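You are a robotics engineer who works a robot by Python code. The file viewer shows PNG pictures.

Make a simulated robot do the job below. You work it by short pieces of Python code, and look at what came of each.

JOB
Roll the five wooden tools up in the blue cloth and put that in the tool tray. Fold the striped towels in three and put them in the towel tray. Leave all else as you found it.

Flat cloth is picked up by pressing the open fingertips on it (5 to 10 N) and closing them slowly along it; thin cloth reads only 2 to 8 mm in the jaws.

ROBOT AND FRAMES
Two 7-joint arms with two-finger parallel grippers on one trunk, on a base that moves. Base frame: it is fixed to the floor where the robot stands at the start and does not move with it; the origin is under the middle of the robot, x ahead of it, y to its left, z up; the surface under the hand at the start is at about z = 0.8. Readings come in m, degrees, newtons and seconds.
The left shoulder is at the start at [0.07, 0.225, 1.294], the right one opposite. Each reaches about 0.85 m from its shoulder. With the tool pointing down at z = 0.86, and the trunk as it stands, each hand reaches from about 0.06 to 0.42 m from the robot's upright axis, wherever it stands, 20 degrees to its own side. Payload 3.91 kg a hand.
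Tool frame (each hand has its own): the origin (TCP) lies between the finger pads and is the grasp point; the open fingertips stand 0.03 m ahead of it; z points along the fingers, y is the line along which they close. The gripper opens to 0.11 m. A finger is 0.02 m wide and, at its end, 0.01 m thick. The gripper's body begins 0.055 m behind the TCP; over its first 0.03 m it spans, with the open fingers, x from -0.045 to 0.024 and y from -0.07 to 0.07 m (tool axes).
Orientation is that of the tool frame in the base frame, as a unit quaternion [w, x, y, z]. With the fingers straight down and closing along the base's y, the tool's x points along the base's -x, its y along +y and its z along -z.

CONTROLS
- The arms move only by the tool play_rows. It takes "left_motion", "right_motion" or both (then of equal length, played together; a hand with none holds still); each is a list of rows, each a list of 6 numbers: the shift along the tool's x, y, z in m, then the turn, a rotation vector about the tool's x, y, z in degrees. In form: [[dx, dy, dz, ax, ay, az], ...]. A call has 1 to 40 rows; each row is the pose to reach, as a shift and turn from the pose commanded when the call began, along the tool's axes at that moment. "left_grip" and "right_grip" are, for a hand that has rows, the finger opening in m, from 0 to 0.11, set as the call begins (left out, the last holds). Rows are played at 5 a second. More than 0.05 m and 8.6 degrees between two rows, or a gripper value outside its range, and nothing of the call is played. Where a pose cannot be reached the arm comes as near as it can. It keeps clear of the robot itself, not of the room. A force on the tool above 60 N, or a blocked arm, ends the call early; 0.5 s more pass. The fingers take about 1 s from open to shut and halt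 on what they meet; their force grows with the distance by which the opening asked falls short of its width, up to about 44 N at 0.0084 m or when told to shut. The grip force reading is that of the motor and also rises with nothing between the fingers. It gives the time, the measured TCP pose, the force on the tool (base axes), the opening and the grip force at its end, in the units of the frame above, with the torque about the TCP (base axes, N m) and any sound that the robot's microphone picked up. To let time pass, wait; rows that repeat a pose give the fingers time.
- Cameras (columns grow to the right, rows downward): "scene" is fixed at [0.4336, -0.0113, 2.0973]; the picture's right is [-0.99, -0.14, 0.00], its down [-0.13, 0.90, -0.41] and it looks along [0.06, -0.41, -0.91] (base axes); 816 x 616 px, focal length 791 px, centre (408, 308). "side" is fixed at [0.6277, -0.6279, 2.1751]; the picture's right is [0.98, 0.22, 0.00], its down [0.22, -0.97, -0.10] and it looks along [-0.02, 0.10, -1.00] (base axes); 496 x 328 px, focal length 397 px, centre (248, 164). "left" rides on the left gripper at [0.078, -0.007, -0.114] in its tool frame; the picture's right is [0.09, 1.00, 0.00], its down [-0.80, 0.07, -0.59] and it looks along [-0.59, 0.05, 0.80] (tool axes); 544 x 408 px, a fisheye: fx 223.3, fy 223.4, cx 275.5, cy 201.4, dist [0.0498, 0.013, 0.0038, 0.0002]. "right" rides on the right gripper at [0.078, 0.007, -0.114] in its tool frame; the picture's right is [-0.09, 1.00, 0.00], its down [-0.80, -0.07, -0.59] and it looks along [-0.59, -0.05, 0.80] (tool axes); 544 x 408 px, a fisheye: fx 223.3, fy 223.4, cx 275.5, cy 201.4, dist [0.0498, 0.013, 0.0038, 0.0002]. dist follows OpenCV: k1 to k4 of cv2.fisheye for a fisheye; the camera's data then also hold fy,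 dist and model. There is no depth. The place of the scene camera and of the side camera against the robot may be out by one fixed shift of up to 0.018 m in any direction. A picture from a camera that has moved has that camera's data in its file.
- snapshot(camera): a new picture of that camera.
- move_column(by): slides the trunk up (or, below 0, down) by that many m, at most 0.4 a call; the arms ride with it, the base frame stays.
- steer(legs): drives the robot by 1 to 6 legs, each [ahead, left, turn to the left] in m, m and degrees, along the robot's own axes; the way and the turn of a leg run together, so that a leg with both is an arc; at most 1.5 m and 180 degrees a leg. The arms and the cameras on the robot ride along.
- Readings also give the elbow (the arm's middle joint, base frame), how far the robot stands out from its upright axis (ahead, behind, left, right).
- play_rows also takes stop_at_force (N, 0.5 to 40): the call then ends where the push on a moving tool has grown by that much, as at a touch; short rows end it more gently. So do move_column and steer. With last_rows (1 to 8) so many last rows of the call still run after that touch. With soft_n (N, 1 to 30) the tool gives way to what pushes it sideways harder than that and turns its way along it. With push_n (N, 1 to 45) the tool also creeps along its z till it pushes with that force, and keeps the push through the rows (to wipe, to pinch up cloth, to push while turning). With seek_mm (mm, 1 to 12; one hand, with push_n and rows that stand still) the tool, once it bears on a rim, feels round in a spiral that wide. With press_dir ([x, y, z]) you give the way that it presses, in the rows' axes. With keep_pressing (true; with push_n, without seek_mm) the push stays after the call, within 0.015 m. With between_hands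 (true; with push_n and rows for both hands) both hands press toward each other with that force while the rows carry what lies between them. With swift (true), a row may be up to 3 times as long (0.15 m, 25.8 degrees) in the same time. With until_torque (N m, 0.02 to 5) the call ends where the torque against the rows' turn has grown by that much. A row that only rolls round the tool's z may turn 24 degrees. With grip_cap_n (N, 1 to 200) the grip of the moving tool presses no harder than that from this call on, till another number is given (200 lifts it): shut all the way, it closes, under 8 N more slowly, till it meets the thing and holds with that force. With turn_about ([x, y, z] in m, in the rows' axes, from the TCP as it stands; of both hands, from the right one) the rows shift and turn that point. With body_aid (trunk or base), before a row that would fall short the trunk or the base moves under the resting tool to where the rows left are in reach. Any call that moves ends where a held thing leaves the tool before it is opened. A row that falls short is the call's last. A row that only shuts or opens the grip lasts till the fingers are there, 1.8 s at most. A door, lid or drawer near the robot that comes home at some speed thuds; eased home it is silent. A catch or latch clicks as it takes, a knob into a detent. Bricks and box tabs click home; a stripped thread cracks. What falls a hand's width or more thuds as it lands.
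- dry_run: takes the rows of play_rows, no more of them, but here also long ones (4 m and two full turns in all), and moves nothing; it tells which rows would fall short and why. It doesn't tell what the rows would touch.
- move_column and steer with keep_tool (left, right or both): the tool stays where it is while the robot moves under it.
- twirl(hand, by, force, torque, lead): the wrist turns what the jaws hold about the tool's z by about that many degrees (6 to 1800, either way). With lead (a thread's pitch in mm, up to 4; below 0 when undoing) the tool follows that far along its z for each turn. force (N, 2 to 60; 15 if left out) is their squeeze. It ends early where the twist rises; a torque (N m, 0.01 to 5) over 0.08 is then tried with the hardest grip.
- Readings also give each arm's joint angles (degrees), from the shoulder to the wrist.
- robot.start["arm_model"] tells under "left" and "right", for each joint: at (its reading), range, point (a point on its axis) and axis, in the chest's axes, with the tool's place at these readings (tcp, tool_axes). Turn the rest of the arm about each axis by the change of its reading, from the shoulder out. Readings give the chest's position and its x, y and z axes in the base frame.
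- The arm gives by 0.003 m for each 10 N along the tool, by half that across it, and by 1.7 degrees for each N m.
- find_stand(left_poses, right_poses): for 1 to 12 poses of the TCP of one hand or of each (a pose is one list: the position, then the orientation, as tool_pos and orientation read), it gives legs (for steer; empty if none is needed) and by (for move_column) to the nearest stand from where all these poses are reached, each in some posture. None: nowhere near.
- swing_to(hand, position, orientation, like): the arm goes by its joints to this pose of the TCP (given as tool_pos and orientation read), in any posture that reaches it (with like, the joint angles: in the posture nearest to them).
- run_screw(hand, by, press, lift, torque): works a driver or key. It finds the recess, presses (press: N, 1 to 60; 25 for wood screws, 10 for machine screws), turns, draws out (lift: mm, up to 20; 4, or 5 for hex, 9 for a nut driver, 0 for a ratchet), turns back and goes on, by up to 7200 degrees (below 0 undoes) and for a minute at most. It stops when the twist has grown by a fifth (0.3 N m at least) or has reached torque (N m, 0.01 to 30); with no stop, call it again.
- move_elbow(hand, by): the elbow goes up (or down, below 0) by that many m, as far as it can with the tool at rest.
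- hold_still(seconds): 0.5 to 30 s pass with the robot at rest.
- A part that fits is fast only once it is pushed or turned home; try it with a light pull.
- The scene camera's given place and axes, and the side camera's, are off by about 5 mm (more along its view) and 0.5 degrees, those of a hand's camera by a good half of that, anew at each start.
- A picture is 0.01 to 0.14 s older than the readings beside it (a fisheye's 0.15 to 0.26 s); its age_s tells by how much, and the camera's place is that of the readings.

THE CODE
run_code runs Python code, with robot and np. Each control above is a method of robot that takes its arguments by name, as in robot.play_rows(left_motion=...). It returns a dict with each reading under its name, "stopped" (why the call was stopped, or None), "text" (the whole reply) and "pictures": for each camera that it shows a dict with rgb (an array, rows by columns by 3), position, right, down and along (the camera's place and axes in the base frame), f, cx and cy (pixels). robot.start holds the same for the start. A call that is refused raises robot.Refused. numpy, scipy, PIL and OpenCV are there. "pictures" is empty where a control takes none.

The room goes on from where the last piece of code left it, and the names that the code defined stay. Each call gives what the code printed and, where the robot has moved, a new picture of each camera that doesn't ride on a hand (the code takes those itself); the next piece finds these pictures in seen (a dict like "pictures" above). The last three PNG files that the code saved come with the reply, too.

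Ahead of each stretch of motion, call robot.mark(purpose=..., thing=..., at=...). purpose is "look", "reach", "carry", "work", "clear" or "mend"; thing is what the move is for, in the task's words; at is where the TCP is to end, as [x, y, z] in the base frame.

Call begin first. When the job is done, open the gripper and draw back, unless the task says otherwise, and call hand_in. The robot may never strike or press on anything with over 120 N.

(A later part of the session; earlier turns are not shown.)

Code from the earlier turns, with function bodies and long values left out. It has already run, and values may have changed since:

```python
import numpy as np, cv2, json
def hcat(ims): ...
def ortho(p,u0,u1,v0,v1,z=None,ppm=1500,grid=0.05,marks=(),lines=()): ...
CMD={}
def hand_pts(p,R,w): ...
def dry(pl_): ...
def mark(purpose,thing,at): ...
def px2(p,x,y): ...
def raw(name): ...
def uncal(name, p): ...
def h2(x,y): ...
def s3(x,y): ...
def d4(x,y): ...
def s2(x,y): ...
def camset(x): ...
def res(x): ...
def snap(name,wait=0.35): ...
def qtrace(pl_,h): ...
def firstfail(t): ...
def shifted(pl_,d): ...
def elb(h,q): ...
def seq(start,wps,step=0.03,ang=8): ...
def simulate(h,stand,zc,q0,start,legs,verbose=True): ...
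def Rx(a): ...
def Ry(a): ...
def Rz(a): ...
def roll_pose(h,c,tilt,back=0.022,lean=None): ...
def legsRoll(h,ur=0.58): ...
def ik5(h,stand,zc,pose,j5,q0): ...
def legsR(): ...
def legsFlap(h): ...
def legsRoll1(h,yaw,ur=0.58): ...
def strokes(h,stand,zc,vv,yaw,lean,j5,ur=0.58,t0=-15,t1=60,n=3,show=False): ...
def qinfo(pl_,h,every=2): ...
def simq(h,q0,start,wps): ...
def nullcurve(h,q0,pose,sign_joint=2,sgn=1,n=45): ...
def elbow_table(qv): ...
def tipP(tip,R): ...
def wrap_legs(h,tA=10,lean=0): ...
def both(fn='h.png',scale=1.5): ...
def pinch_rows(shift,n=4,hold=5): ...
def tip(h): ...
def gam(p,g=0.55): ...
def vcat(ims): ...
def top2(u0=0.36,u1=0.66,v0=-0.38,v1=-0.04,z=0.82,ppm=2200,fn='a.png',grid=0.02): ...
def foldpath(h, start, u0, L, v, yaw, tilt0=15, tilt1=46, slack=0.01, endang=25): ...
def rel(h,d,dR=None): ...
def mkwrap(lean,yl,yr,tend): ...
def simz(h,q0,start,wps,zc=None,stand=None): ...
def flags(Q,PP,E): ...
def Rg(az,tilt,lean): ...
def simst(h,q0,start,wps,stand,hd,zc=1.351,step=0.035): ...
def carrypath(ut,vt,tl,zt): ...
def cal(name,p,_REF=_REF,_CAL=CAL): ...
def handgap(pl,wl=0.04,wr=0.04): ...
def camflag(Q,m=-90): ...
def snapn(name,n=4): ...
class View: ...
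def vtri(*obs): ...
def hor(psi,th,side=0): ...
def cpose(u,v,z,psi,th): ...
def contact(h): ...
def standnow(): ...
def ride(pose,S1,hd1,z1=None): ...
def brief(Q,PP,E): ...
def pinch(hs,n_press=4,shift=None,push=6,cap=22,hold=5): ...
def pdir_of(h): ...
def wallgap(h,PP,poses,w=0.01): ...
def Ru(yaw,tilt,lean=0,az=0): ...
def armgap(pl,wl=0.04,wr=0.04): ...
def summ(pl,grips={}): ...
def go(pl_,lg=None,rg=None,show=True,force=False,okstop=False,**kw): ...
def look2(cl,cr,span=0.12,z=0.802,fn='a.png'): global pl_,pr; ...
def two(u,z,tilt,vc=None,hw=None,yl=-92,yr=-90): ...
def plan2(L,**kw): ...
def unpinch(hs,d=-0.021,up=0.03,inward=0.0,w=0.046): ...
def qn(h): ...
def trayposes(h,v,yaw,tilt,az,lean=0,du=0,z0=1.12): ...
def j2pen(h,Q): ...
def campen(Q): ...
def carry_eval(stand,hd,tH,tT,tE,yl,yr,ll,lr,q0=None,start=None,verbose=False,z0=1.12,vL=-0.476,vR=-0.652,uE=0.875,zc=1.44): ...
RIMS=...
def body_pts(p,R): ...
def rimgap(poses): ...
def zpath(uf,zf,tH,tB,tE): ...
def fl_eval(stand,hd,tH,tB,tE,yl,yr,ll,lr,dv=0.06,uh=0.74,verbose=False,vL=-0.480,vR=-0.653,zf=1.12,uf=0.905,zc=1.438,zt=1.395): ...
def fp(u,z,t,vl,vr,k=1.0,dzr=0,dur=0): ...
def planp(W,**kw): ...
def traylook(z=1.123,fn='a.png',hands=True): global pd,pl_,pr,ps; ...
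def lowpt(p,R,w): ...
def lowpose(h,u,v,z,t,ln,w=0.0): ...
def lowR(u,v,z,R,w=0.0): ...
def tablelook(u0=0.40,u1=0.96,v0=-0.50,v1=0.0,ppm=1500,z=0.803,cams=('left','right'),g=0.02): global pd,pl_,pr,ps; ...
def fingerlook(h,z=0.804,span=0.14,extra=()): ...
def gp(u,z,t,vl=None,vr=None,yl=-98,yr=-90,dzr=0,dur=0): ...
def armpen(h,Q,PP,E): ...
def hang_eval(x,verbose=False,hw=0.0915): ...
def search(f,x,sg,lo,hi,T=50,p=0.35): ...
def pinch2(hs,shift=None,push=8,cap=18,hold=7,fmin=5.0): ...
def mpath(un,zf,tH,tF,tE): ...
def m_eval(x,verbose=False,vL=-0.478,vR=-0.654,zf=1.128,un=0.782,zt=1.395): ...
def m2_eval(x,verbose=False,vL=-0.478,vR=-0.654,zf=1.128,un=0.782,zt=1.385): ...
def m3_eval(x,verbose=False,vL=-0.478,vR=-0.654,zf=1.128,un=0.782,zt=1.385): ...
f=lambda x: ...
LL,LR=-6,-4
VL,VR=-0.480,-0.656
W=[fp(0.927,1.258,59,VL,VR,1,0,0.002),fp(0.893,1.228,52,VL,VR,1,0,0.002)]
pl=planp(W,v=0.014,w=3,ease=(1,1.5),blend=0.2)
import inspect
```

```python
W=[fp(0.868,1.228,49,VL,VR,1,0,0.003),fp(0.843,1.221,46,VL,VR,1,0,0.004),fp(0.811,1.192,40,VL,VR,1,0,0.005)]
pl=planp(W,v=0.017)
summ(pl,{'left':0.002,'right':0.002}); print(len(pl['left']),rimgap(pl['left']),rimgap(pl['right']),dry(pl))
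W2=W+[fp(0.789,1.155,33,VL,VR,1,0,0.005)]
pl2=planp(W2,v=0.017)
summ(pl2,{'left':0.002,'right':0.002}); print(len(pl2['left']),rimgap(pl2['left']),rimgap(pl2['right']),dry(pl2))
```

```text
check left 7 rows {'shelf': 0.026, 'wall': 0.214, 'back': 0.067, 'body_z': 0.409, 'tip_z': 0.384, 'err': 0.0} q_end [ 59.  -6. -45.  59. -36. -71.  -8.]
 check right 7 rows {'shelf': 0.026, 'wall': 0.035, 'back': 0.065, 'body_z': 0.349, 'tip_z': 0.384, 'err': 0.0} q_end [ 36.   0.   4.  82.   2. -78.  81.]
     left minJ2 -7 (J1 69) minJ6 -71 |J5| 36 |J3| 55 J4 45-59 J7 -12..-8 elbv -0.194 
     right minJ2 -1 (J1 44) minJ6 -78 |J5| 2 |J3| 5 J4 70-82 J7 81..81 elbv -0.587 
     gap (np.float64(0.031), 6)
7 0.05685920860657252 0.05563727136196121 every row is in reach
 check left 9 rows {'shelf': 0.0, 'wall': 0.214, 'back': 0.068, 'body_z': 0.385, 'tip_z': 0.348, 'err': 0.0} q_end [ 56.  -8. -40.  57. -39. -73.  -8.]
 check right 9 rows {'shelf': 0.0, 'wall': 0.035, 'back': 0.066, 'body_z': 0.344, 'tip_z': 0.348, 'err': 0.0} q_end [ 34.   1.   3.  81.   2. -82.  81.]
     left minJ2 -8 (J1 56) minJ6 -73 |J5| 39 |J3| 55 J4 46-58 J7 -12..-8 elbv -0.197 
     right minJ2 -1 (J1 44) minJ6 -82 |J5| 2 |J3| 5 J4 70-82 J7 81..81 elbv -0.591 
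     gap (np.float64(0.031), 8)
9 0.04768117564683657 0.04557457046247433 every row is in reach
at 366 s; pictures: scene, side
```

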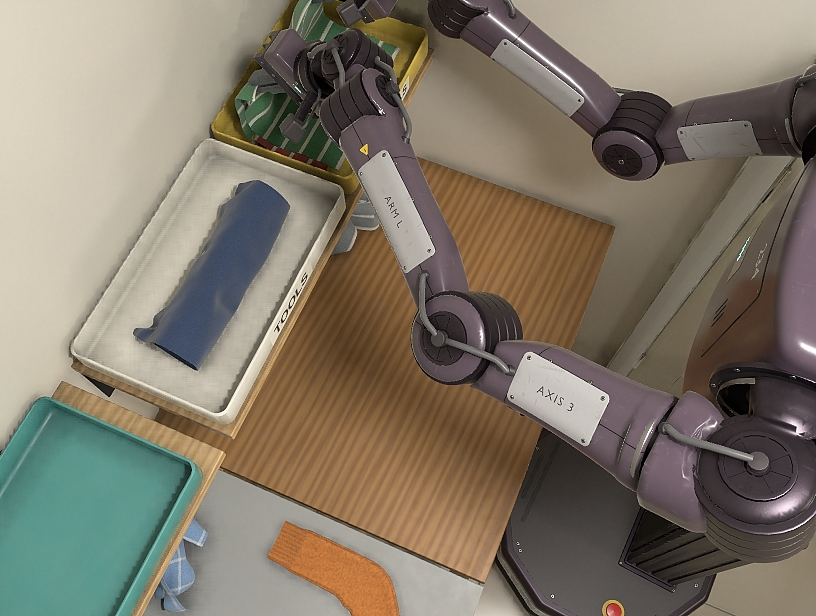

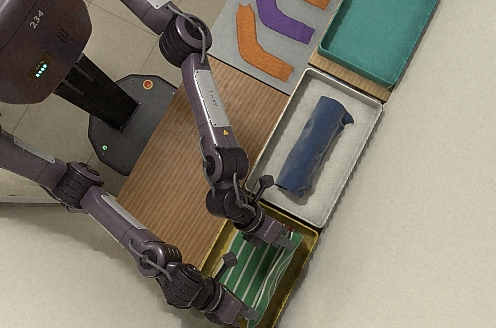

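```python
mark('work','green striped towel: lay the second and third thirds over the first in the towel tray',pl['left'][-1][0])
r=go(pl)
traylook(z=1.130)
```

```text
l p [ 0.7921 -0.4751  1.2154] z [ 0.64 -0.1  -0.76] y [ 0.77 -0.    0.64] F [ 1.3  2.1 -0.3] w 0.0022 gf 22.9 q [ 58  -5 -44  61 -37 -72  -7] elb [ 0.45 -0.18  1.3 ]
r p [ 0.7974 -0.6527  1.2148] z [ 0.64 -0.07 -0.76] y [0.77 0.   0.64] F [2.3 1.1 1.3] w 0.0022 gf 21.8 q [ 36   0   3  83   4 -78  80] elb [ 0.35 -0.59  1.21]
t 367.9 chest [ 0.114 -0.342  1.441]
   left joints allow a turn about the tool's z of : [260.0, -120.0]
   right joints allow a turn about the tool's z of : [120.0, -360.0]
   stops so far : 1
at 368 s; pictures: scene, side, a.png, b.png
```

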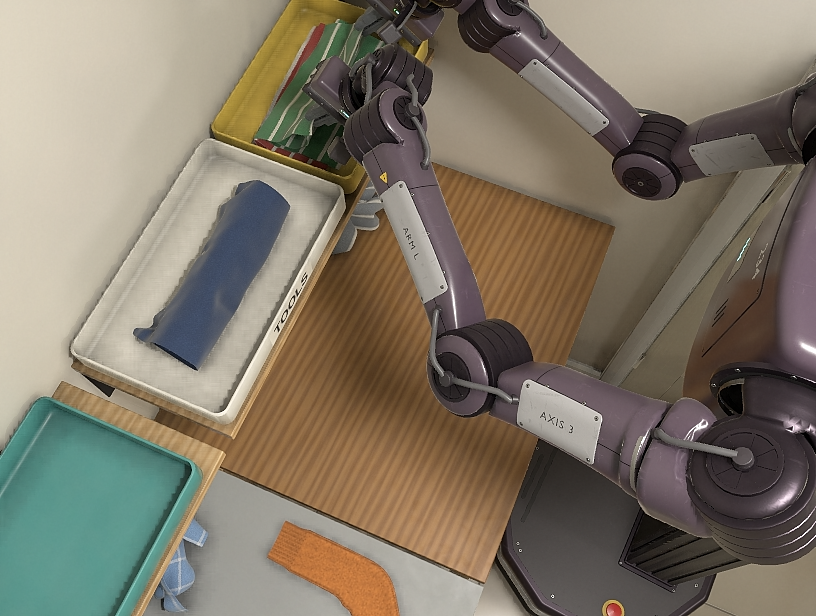

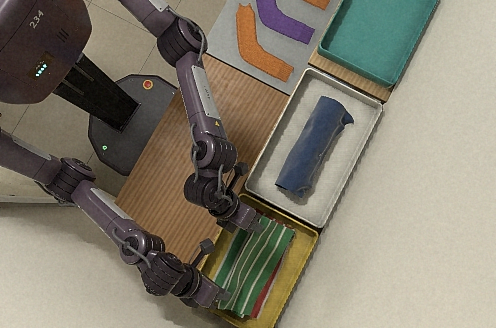

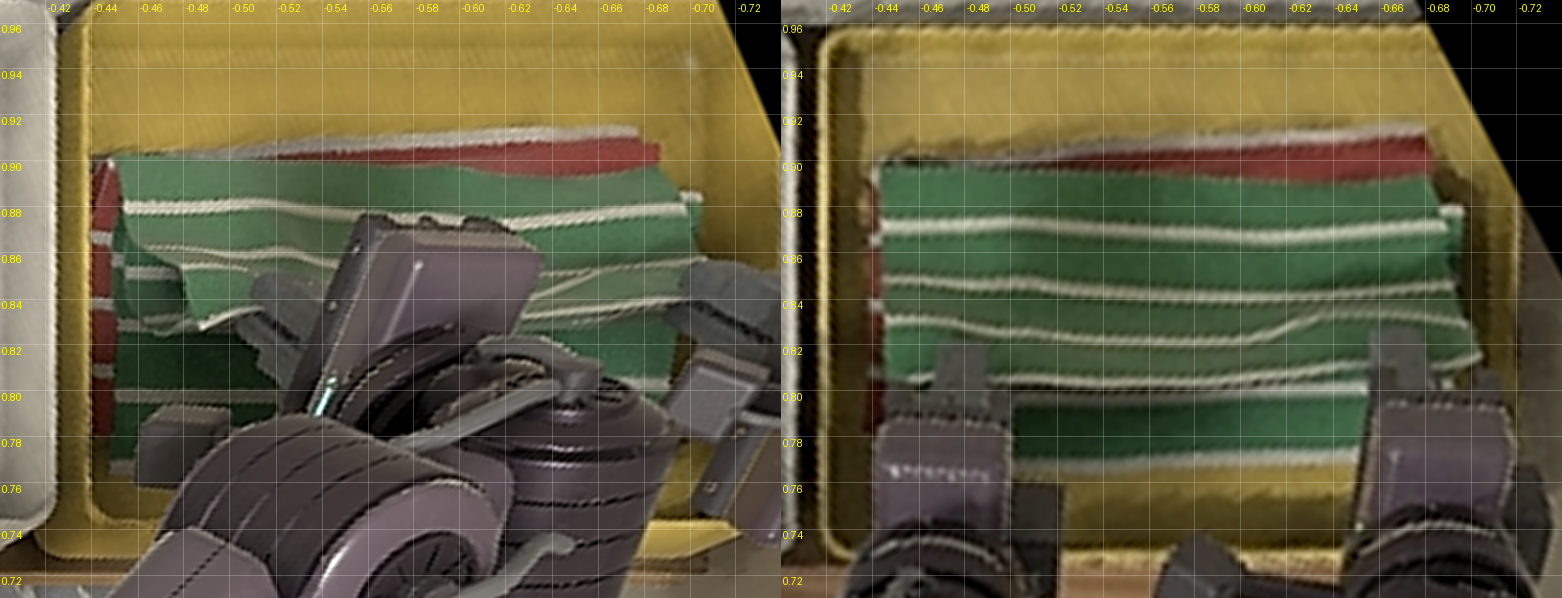

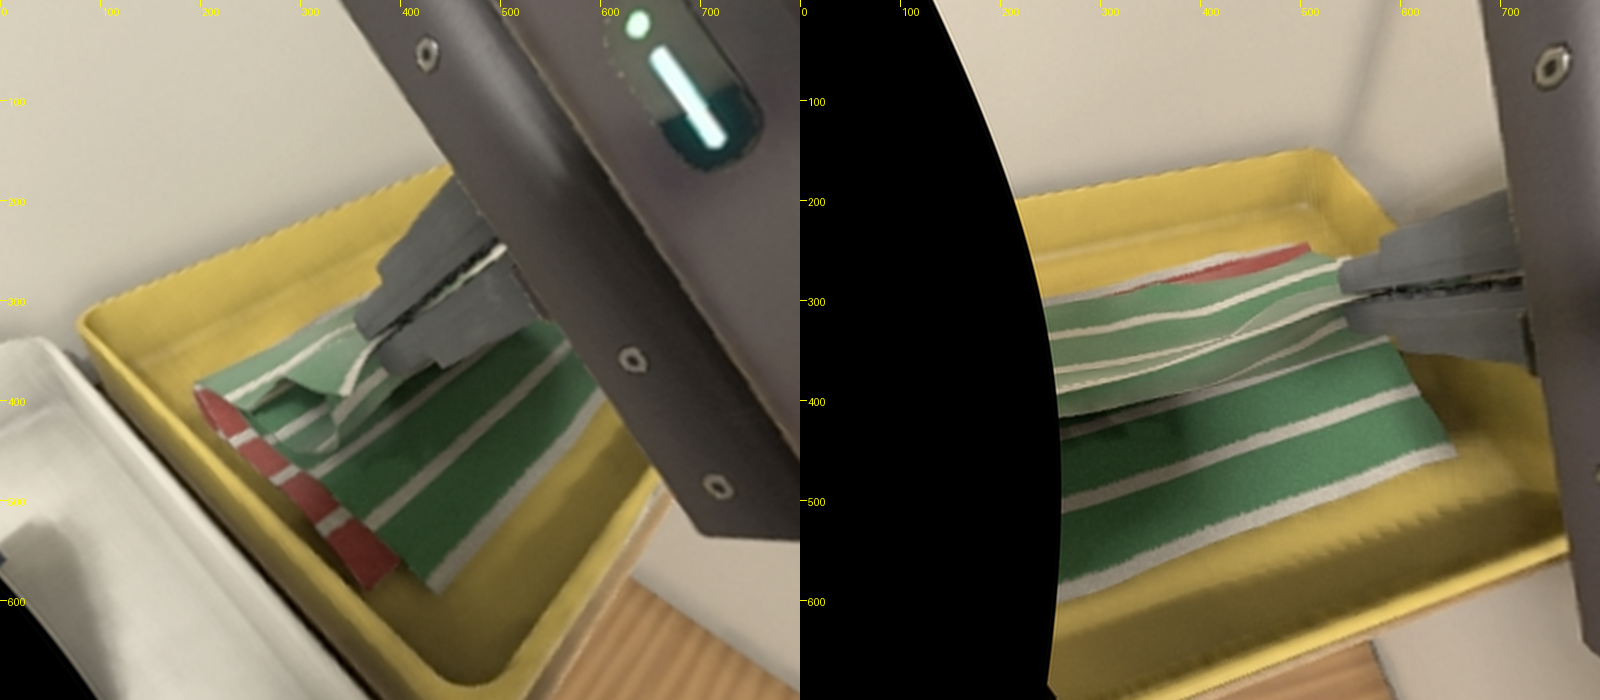

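```python
pl=planp([fp(0.789,1.154,33,VL,VR,1,0,0.005)],v=0.017)
print(len(pl['left']),rimgap(pl['left']),rimgap(pl['right']))
mark('work','green striped towel: lay the last fold down in the towel tray',pl['left'][-1][0])
r=go(pl,show=False)
traylook(z=1.131)
```

```text
4 0.04694390783645615 0.04478218311817236
at 370 s; pictures: scene, side, a.png, b.png
```

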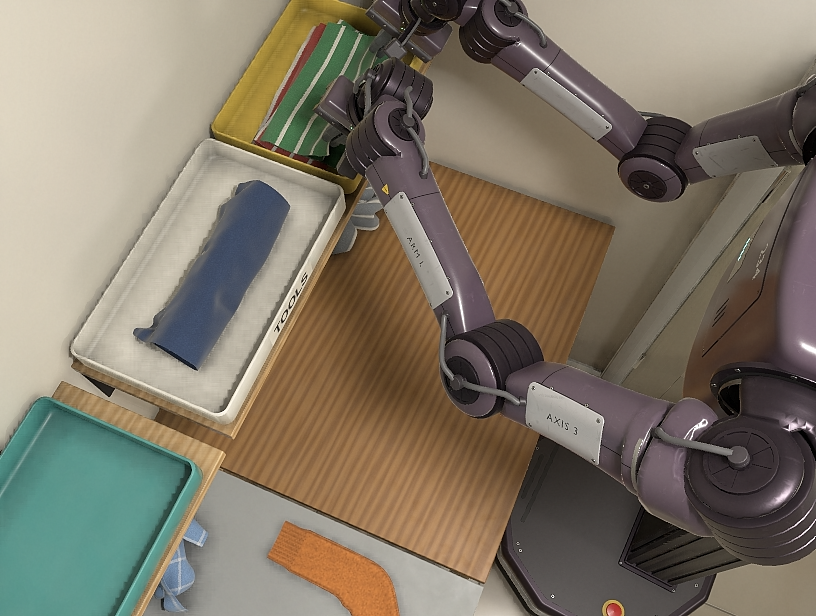

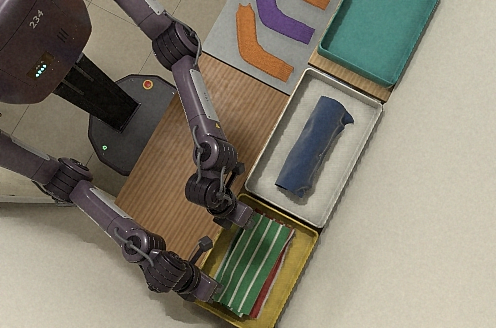

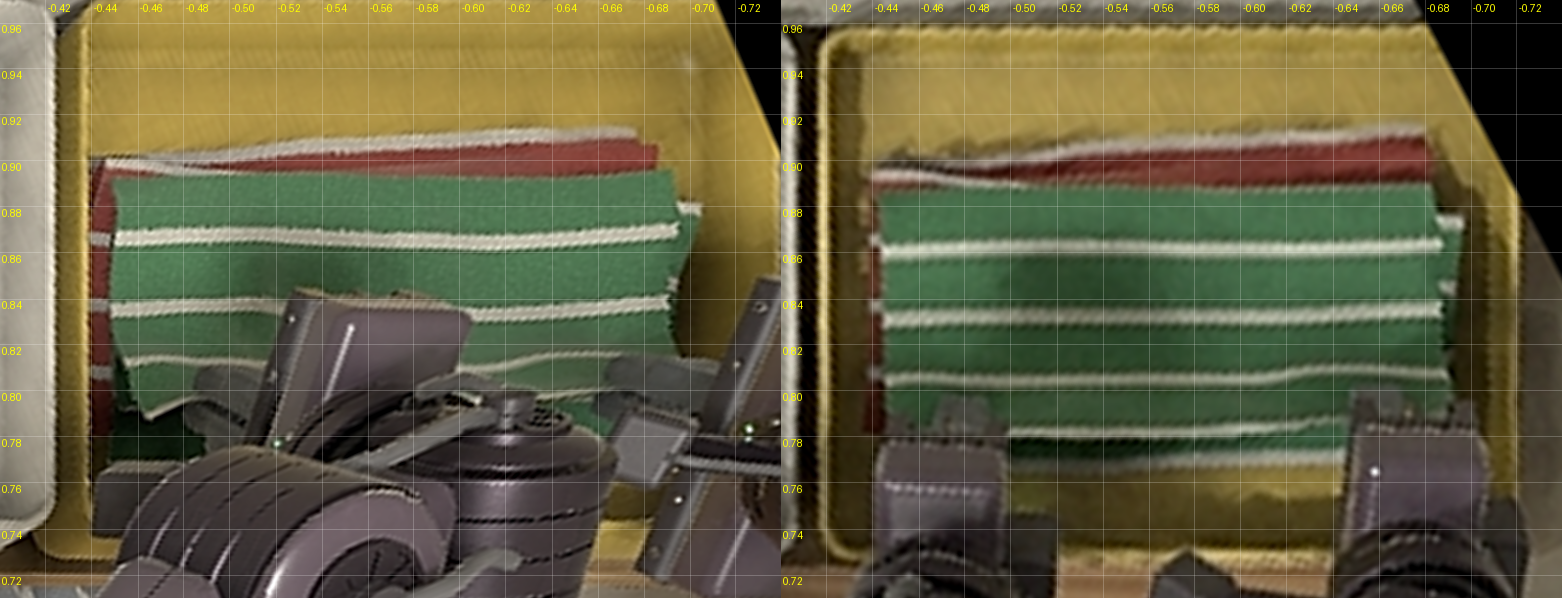

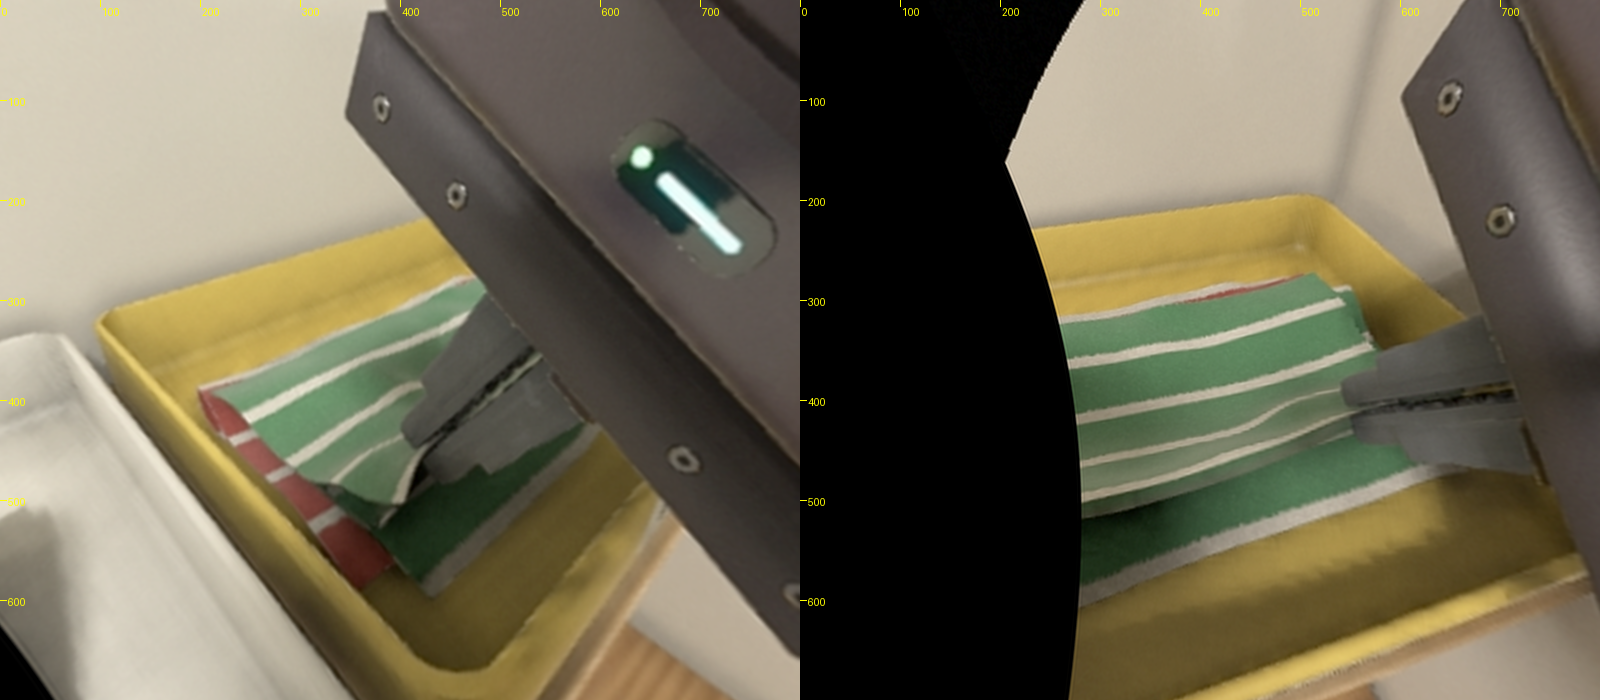

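```python
a=fp(0.783,1.150,33,VL,VR,1,0,0.006)
p1=planp([a],v=0.004,hold=2); 
sv=dict(CMD); CMD['left'],CMD['right']=a
p2=planp([fp(0.760,1.183,35,VL,VR,1,0,0.006),fp(0.725,1.215,42,VL,VR,1,0,0.006),fp(0.68,1.235,48,VL+0.01,VR+0.01,1,0,0.006)],v=0.03)
CMD.update(sv)
pl={h:p1[h]+p2[h] for h in p1}
summ(pl,{'left':0.018,'right':0.018}); print(len(p1['left']),len(pl['left']),rimgap(pl['left']),rimgap(pl['right']),dry(pl))
def fingrim(poses,w):
    g=9
    for p,R in poses:
        P=hand_pts(p,R,w)[0]
        for lo_,hi_ in RIMS: g=min(g,np.linalg.norm(np.maximum(0,np.maximum(np.array(lo_)-P,P-np.array(hi_))),axis=1).min())
    return g
print(fingrim(pl['left'],0.018),fingrim(pl['right'],0.018),RIMS)
print([round(lowpt(p,R,0.018)[2],4) for p,R in pl['left']])
```

```text
check left 13 rows {'shelf': 0.0, 'wall': 0.214, 'back': 0.156, 'body_z': 0.374, 'tip_z': 0.339, 'err': 0.0} q_end [ 44.  -0. -47.  96. -44. -92.   4.]
 check right 13 rows {'shelf': 0.0, 'wall': 0.035, 'back': 0.151, 'body_z': 0.295, 'tip_z': 0.339, 'err': 0.0} q_end [ 14.  -4.   6. 119.   3. -85.  76.]
     left minJ2 -8 (J1 55) minJ6 -92 |J5| 44 |J3| 47 J4 57-96 J7 -8..4 elbv -0.196 CAM
     right minJ2 -4 (J1 14) minJ6 -86 |J5| 4 |J3| 6 J4 81-119 J7 76..79 elbv -0.589 
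     gap (np.float64(0.031), 3)
6 13 0.04623584959398303 0.04465774633588707 every row is in reach
0.011596260231894568 0.01600258500213012 [([0.731, -0.712, 1.1], [0.739, -0.423, 1.159]), ([0.731, -0.43, 1.1], [0.951, -0.405, 1.159]), ([0.731, -0.714, 1.1], [0.951, -0.705, 1.159]), ([0.945, -0.712, 1.1], [0.97, -0.423, 1.159]), ([0.723, -0.41, 1.09], [0.95, -0.04, 1.17])]
[np.float64(1.142), np.float64(1.1405), np.float64(1.1392), np.float64(1.1388), np.float64(1.1388), np.float64(1.1388), np.float64(1.1488), np.float64(1.1681), np.float64(1.1851), np.float64(1.1993), np.float64(1.2102), np.float64(1.2175), np.float64(1.2202)]
at 370 s; pictures: scene, side
```

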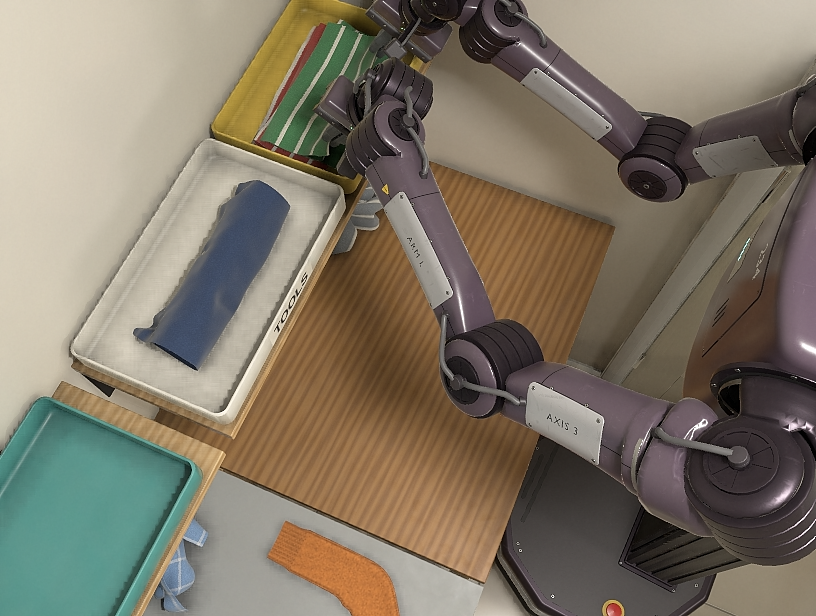

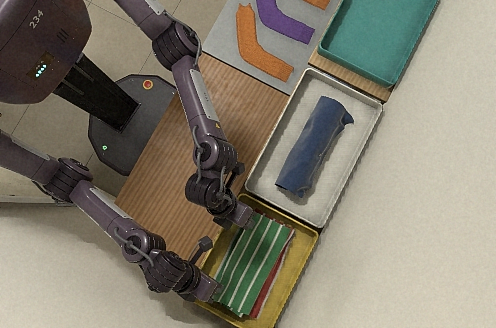

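```python
sv=dict(CMD); CMD['left'],CMD['right']=a
p2=planp([fp(0.762,1.183,37,VL,VR,1,0,0.006),fp(0.732,1.215,48,VL,VR,1,0,0.006),fp(0.70,1.235,60,VL+0.02,VR+0.015,1,0,0.006)],v=0.03)
CMD.update(sv)
pl={h:p1[h]+p2[h] for h in p1}
summ(pl,{'left':0.018,'right':0.018}); print(len(pl['left']),rimgap(pl['left']),rimgap(pl['right']),fingrim(pl['left'],0.018),fingrim(pl['right'],0.018))
Q=qtrace(pl,'left')
if not camflag(Q):
    mark('clear','green striped towel: let go in the towel tray and draw back',pl['left'][-1][0])
    r=go(pl,lg=0.018,rg=0.018)
    traylook(z=1.131)
```

```text
check left 12 rows {'shelf': 0.0, 'wall': 0.214, 'back': 0.156, 'body_z': 0.38, 'tip_z': 0.339, 'err': 0.0} q_end [ 58.  13. -69.  99. -29. -84.  11.]
 check right 12 rows {'shelf': 0.0, 'wall': 0.035, 'back': 0.151, 'body_z': 0.293, 'tip_z': 0.339, 'err': 0.0} q_end [  9. -12.  10. 119.  -2. -67.  74.]
     left minJ2 -8 (J1 55) minJ6 -84 |J5| 41 |J3| 69 J4 57-99 J7 -8..11 elbv -0.196 
     right minJ2 -12 (J1 9) minJ6 -83 |J5| 4 |J3| 10 J4 81-119 J7 74..79 elbv -0.589 
     gap (np.float64(0.031), 3)
12 0.04623584959398303 0.04465774633588707 0.014248221139573383 0.01785414135556101
l p [ 0.6748 -0.4548  1.2499] z [ 0.86 -0.1  -0.5 ] y [0.5  0.   0.87] F [ 0.8  3.2 -0.8] w 0.0183 gf 0.0 q [ 58  14 -69 100 -29 -84  11] elb [ 0.45 -0.09  1.29]
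r p [ 0.681  -0.6378  1.25  ] z [ 0.86 -0.07 -0.5 ] y [0.5  0.   0.87] F [1.3 2.  0. ] w 0.0183 gf 0.1 q [  8  -8   8 120  -4 -67  79] elb [ 0.22 -0.53  1.15]
t 372.8 chest [ 0.112 -0.341  1.441]
   left joints allow a turn about the tool's z of : [280.0, -270.0]
   right joints allow a turn about the tool's z of : [0.0, -360.0]
   stops so far : 1
at 373 s; pictures: scene, side, a.png, b.png
```

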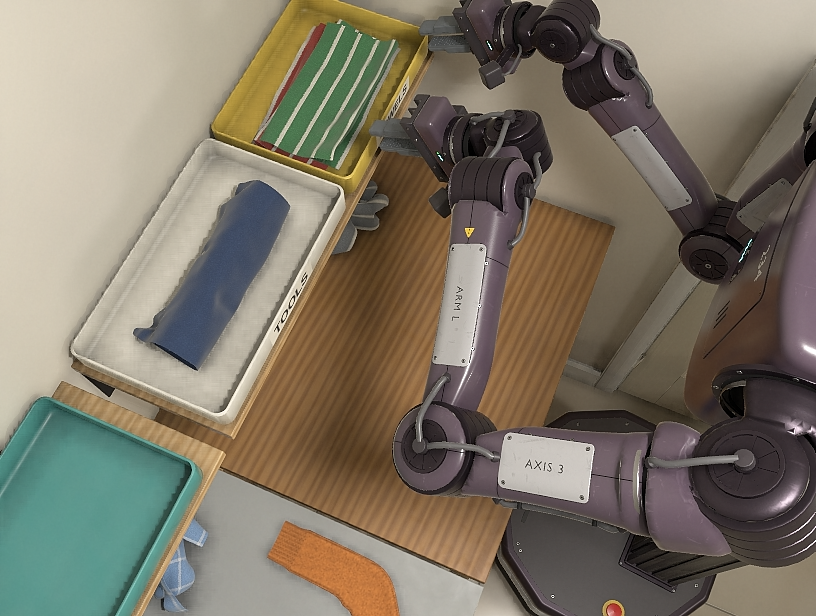

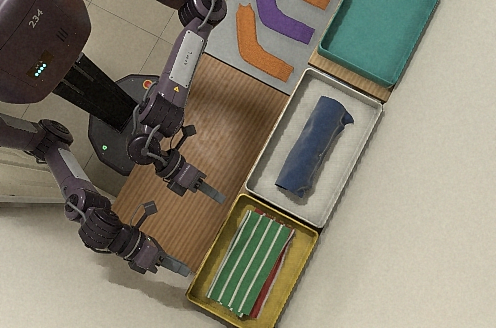

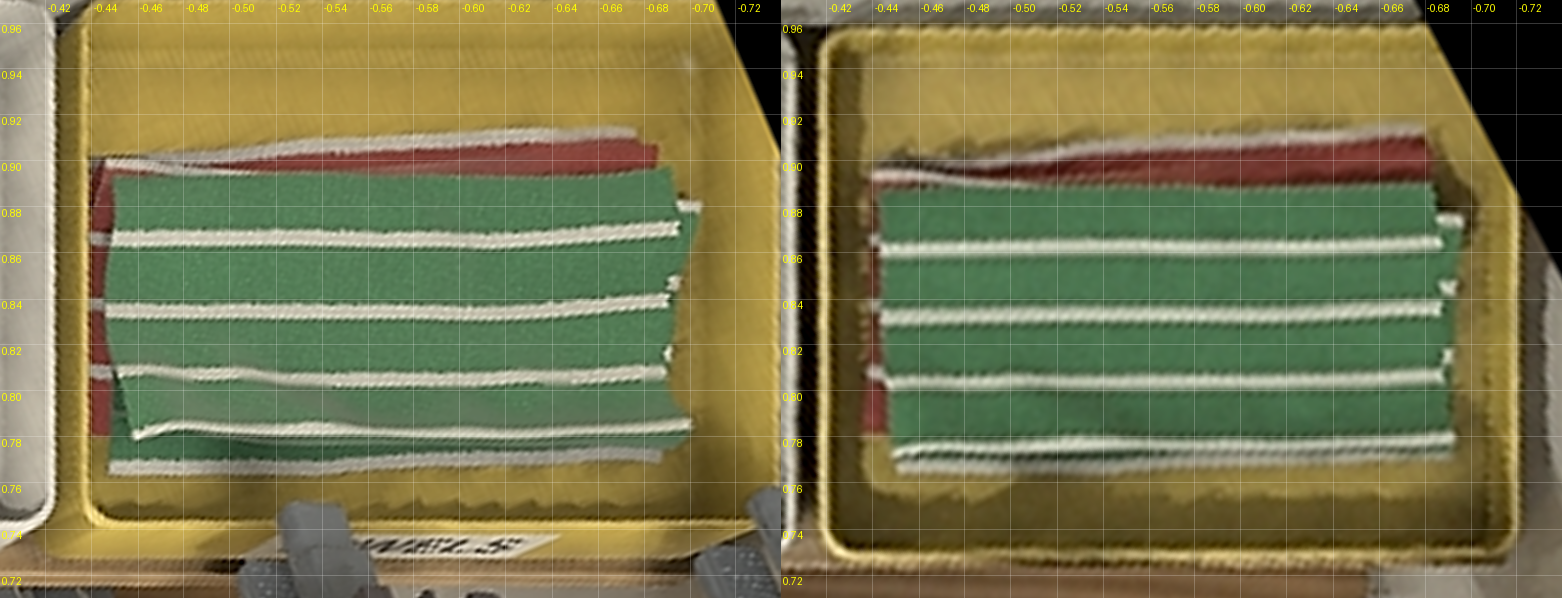

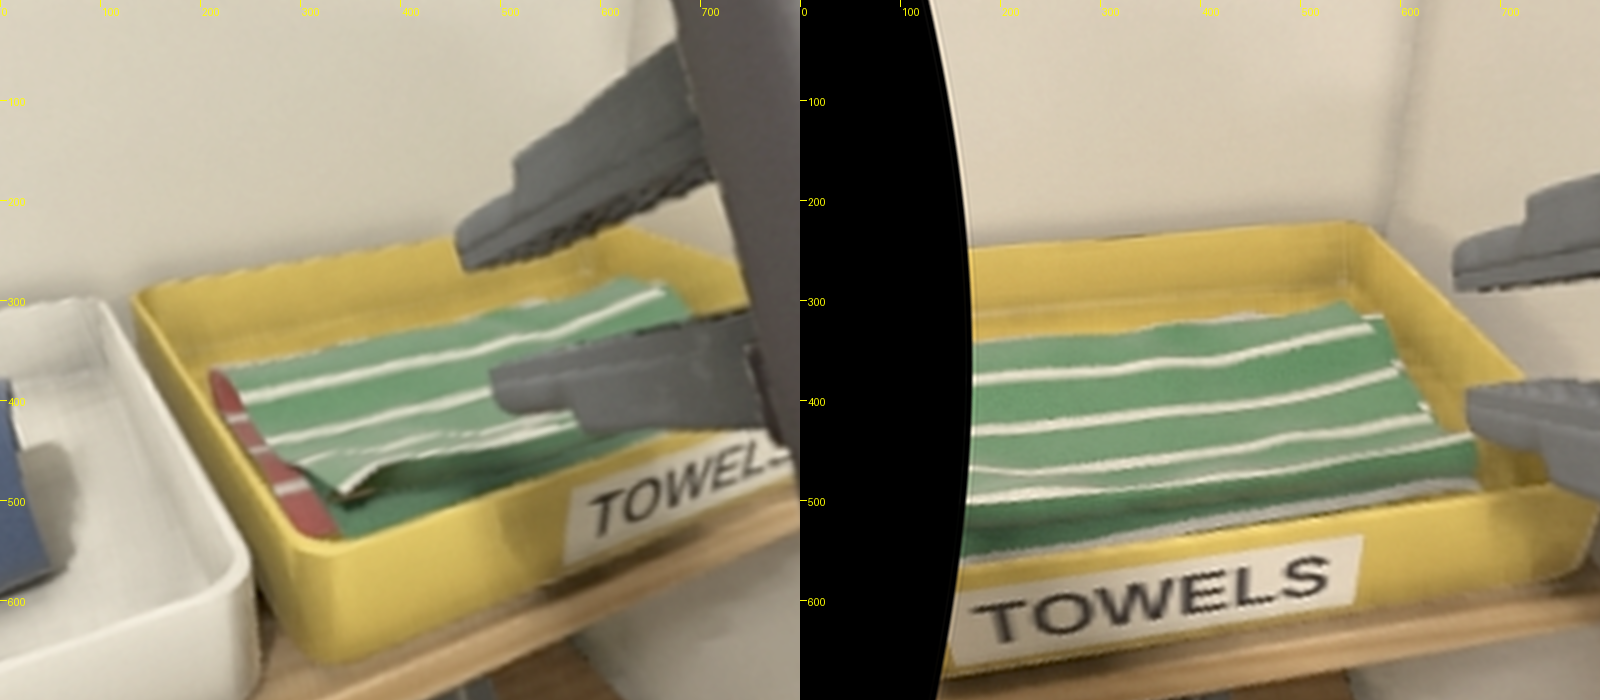

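```python
ps=snapn('scene',5)
hcat([ortho(gam(ps,0.6),0.62,0.98,-0.72,-0.34,z=0.815,ppm=2000,grid=0.02)]).save('a.png')
pl_=snapn('left',3); pr=snapn('right',3)
from PIL import Image
Image.fromarray(np.hstack([gam(pl_,0.7)['rgb'],gam(pr,0.7)['rgb']]).astype(np.uint8)).save('b.png')
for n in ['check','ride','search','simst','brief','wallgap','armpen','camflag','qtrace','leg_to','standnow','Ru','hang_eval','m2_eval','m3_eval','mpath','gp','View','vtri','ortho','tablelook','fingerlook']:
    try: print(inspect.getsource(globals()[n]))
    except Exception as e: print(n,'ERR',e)
```

```text
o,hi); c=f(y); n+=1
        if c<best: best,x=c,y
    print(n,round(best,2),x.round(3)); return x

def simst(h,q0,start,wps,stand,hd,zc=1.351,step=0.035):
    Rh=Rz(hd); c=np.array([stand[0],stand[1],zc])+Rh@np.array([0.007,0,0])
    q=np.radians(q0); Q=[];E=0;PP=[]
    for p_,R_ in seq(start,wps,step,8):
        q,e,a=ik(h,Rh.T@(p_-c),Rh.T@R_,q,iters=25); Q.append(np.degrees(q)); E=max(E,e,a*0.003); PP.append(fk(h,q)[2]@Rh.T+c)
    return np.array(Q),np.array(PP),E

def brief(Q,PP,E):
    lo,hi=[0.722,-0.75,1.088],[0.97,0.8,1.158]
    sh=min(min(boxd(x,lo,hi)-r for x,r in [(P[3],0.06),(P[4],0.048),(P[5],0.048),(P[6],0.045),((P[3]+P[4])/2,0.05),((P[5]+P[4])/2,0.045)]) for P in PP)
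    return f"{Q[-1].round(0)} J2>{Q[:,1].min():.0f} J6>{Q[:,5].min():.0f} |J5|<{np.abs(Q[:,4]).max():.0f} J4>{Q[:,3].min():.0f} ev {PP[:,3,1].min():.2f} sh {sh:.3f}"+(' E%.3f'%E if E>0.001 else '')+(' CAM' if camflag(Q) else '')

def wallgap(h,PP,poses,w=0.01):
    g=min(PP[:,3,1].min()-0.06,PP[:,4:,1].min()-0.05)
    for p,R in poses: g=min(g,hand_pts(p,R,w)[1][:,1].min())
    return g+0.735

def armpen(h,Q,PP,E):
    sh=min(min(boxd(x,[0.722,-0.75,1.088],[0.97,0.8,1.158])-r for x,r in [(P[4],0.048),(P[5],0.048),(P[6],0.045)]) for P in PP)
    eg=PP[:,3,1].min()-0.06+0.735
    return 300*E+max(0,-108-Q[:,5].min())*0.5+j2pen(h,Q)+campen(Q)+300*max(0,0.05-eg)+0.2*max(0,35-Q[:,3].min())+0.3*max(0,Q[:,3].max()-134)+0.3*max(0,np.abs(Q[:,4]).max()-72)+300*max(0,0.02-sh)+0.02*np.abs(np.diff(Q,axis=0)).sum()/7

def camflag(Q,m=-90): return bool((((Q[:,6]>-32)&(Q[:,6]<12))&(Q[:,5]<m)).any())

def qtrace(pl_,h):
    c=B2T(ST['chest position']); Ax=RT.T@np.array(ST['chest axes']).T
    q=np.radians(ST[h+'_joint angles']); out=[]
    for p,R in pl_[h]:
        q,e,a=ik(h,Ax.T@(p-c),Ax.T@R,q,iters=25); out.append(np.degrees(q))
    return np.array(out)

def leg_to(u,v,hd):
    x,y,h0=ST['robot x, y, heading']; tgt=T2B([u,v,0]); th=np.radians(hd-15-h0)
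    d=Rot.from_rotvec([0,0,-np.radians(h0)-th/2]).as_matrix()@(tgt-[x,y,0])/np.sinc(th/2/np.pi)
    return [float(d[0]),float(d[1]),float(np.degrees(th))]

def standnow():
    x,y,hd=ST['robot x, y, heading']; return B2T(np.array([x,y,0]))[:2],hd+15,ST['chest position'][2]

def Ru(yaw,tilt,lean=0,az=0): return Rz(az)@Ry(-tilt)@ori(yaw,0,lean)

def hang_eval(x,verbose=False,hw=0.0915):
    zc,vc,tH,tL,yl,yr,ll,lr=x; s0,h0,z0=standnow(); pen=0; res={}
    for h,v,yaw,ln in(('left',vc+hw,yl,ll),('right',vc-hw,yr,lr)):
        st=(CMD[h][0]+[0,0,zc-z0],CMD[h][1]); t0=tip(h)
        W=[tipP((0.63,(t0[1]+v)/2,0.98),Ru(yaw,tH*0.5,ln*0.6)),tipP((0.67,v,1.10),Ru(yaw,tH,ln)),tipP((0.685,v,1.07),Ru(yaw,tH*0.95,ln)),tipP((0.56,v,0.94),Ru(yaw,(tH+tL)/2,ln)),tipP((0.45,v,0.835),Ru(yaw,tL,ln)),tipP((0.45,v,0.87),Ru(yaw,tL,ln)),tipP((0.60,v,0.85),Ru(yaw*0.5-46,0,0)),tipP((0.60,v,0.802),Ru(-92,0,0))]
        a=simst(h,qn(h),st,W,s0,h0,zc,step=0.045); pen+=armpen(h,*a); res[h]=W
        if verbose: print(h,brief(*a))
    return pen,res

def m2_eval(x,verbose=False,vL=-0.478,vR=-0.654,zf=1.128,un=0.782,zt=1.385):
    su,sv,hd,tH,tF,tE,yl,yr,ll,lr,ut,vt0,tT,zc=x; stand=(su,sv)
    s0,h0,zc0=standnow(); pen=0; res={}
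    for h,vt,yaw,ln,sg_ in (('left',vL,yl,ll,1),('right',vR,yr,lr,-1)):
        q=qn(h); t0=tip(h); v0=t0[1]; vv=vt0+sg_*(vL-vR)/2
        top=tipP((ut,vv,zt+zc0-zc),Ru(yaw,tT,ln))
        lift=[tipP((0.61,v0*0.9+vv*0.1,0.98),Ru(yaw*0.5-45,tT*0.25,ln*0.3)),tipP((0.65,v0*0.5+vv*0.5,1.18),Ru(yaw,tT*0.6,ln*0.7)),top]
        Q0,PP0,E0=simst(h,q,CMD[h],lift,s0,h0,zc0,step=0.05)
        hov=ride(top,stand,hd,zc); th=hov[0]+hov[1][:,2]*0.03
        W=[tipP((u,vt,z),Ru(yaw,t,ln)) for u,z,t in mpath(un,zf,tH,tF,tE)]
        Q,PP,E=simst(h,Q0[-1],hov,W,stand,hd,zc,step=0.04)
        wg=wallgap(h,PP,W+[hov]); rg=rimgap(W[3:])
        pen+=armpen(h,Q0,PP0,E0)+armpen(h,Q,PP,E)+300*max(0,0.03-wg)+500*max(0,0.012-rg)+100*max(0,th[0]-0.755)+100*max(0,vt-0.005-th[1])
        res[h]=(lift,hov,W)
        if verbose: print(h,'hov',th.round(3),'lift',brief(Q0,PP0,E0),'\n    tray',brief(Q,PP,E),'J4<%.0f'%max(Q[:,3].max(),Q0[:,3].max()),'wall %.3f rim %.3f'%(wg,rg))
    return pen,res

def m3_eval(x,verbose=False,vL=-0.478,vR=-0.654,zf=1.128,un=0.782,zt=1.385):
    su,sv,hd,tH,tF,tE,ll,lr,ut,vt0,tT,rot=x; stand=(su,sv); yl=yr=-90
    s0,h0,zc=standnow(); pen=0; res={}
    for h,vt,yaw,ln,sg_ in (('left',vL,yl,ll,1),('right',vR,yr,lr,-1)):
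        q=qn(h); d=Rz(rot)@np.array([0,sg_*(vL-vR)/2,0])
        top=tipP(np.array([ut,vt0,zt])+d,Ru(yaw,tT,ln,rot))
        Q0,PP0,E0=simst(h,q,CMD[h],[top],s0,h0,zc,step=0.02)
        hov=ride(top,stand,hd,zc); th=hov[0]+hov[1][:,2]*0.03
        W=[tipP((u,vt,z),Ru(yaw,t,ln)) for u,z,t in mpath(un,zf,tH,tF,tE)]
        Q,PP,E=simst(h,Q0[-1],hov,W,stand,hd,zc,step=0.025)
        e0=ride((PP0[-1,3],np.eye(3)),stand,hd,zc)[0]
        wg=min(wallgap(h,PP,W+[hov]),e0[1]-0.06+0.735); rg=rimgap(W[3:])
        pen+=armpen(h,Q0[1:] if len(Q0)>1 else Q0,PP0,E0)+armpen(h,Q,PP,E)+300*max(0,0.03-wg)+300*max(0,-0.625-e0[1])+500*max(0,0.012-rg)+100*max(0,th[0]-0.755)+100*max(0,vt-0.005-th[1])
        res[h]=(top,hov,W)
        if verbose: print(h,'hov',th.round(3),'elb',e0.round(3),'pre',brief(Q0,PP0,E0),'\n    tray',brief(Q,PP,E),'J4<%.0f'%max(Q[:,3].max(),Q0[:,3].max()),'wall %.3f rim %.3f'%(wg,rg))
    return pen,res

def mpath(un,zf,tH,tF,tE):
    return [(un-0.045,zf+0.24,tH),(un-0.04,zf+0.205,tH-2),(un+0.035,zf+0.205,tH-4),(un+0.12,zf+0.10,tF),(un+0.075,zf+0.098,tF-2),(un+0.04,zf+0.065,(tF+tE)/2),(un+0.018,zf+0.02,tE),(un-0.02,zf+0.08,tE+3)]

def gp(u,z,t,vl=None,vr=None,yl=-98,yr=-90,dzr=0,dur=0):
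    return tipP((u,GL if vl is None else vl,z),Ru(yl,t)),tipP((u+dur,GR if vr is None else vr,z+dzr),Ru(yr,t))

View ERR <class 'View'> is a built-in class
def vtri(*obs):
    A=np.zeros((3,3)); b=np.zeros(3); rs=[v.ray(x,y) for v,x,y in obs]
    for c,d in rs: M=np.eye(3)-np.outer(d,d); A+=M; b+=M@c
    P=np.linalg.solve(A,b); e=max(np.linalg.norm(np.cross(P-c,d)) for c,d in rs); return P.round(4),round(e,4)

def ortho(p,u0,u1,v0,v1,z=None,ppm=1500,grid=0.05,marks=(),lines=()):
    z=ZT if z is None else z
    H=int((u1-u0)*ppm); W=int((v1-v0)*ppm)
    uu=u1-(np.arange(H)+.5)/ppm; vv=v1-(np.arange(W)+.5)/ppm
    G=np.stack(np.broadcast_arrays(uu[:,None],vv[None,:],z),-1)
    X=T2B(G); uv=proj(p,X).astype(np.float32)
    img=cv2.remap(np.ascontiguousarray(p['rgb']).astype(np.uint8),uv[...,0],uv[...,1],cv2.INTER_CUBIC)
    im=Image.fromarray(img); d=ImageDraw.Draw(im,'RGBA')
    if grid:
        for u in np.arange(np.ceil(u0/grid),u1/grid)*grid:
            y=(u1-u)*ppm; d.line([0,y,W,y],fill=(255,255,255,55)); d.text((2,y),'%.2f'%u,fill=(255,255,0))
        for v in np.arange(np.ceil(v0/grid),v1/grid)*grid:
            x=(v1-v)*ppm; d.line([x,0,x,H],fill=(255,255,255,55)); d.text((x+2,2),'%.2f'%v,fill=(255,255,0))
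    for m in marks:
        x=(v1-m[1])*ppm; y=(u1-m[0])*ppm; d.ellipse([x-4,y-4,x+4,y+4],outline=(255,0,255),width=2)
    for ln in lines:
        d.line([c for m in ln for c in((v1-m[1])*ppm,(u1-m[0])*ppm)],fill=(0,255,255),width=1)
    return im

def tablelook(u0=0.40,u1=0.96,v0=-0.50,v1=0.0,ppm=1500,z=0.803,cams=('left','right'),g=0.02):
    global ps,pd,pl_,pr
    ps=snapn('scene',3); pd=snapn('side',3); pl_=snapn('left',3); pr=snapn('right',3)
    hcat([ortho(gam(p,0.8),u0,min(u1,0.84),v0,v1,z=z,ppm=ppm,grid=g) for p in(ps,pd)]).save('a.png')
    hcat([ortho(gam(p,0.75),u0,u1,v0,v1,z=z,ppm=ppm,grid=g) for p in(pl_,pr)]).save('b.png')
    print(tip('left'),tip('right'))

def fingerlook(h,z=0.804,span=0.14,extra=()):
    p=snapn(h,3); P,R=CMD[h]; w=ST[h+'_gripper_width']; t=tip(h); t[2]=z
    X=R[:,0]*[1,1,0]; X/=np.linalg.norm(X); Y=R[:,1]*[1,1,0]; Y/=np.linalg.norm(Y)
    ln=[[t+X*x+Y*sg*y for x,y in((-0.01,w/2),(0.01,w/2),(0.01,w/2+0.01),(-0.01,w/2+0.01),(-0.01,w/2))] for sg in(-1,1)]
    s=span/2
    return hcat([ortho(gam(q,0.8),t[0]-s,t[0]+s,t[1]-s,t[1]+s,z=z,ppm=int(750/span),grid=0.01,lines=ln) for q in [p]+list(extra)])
at 373 s; pictures: a.png, b.png
```

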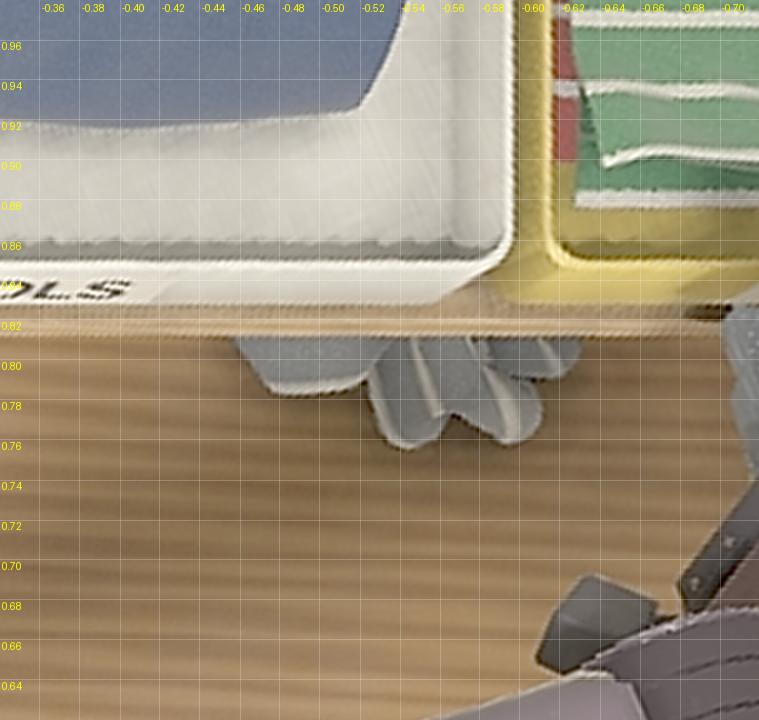

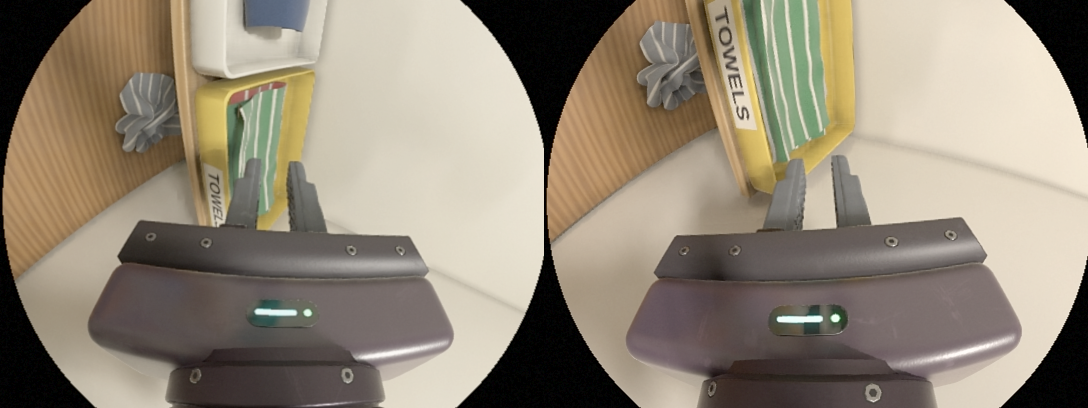

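```python
pl_=snapn('left',8); pr=snapn('right',8)
VLv=View(gam(pl_,0.8),(0.82,-0.54,0.82),span=0.26,size=(800,800),up=(1,0,0)); VRv=View(gam(pr,0.8),(0.82,-0.54,0.82),span=0.26,size=(800,800),up=(1,0,0))
hcat([VLv.im,VRv.im]).save('a.png')
```

```text
at 373 s; pictures: a.png
```

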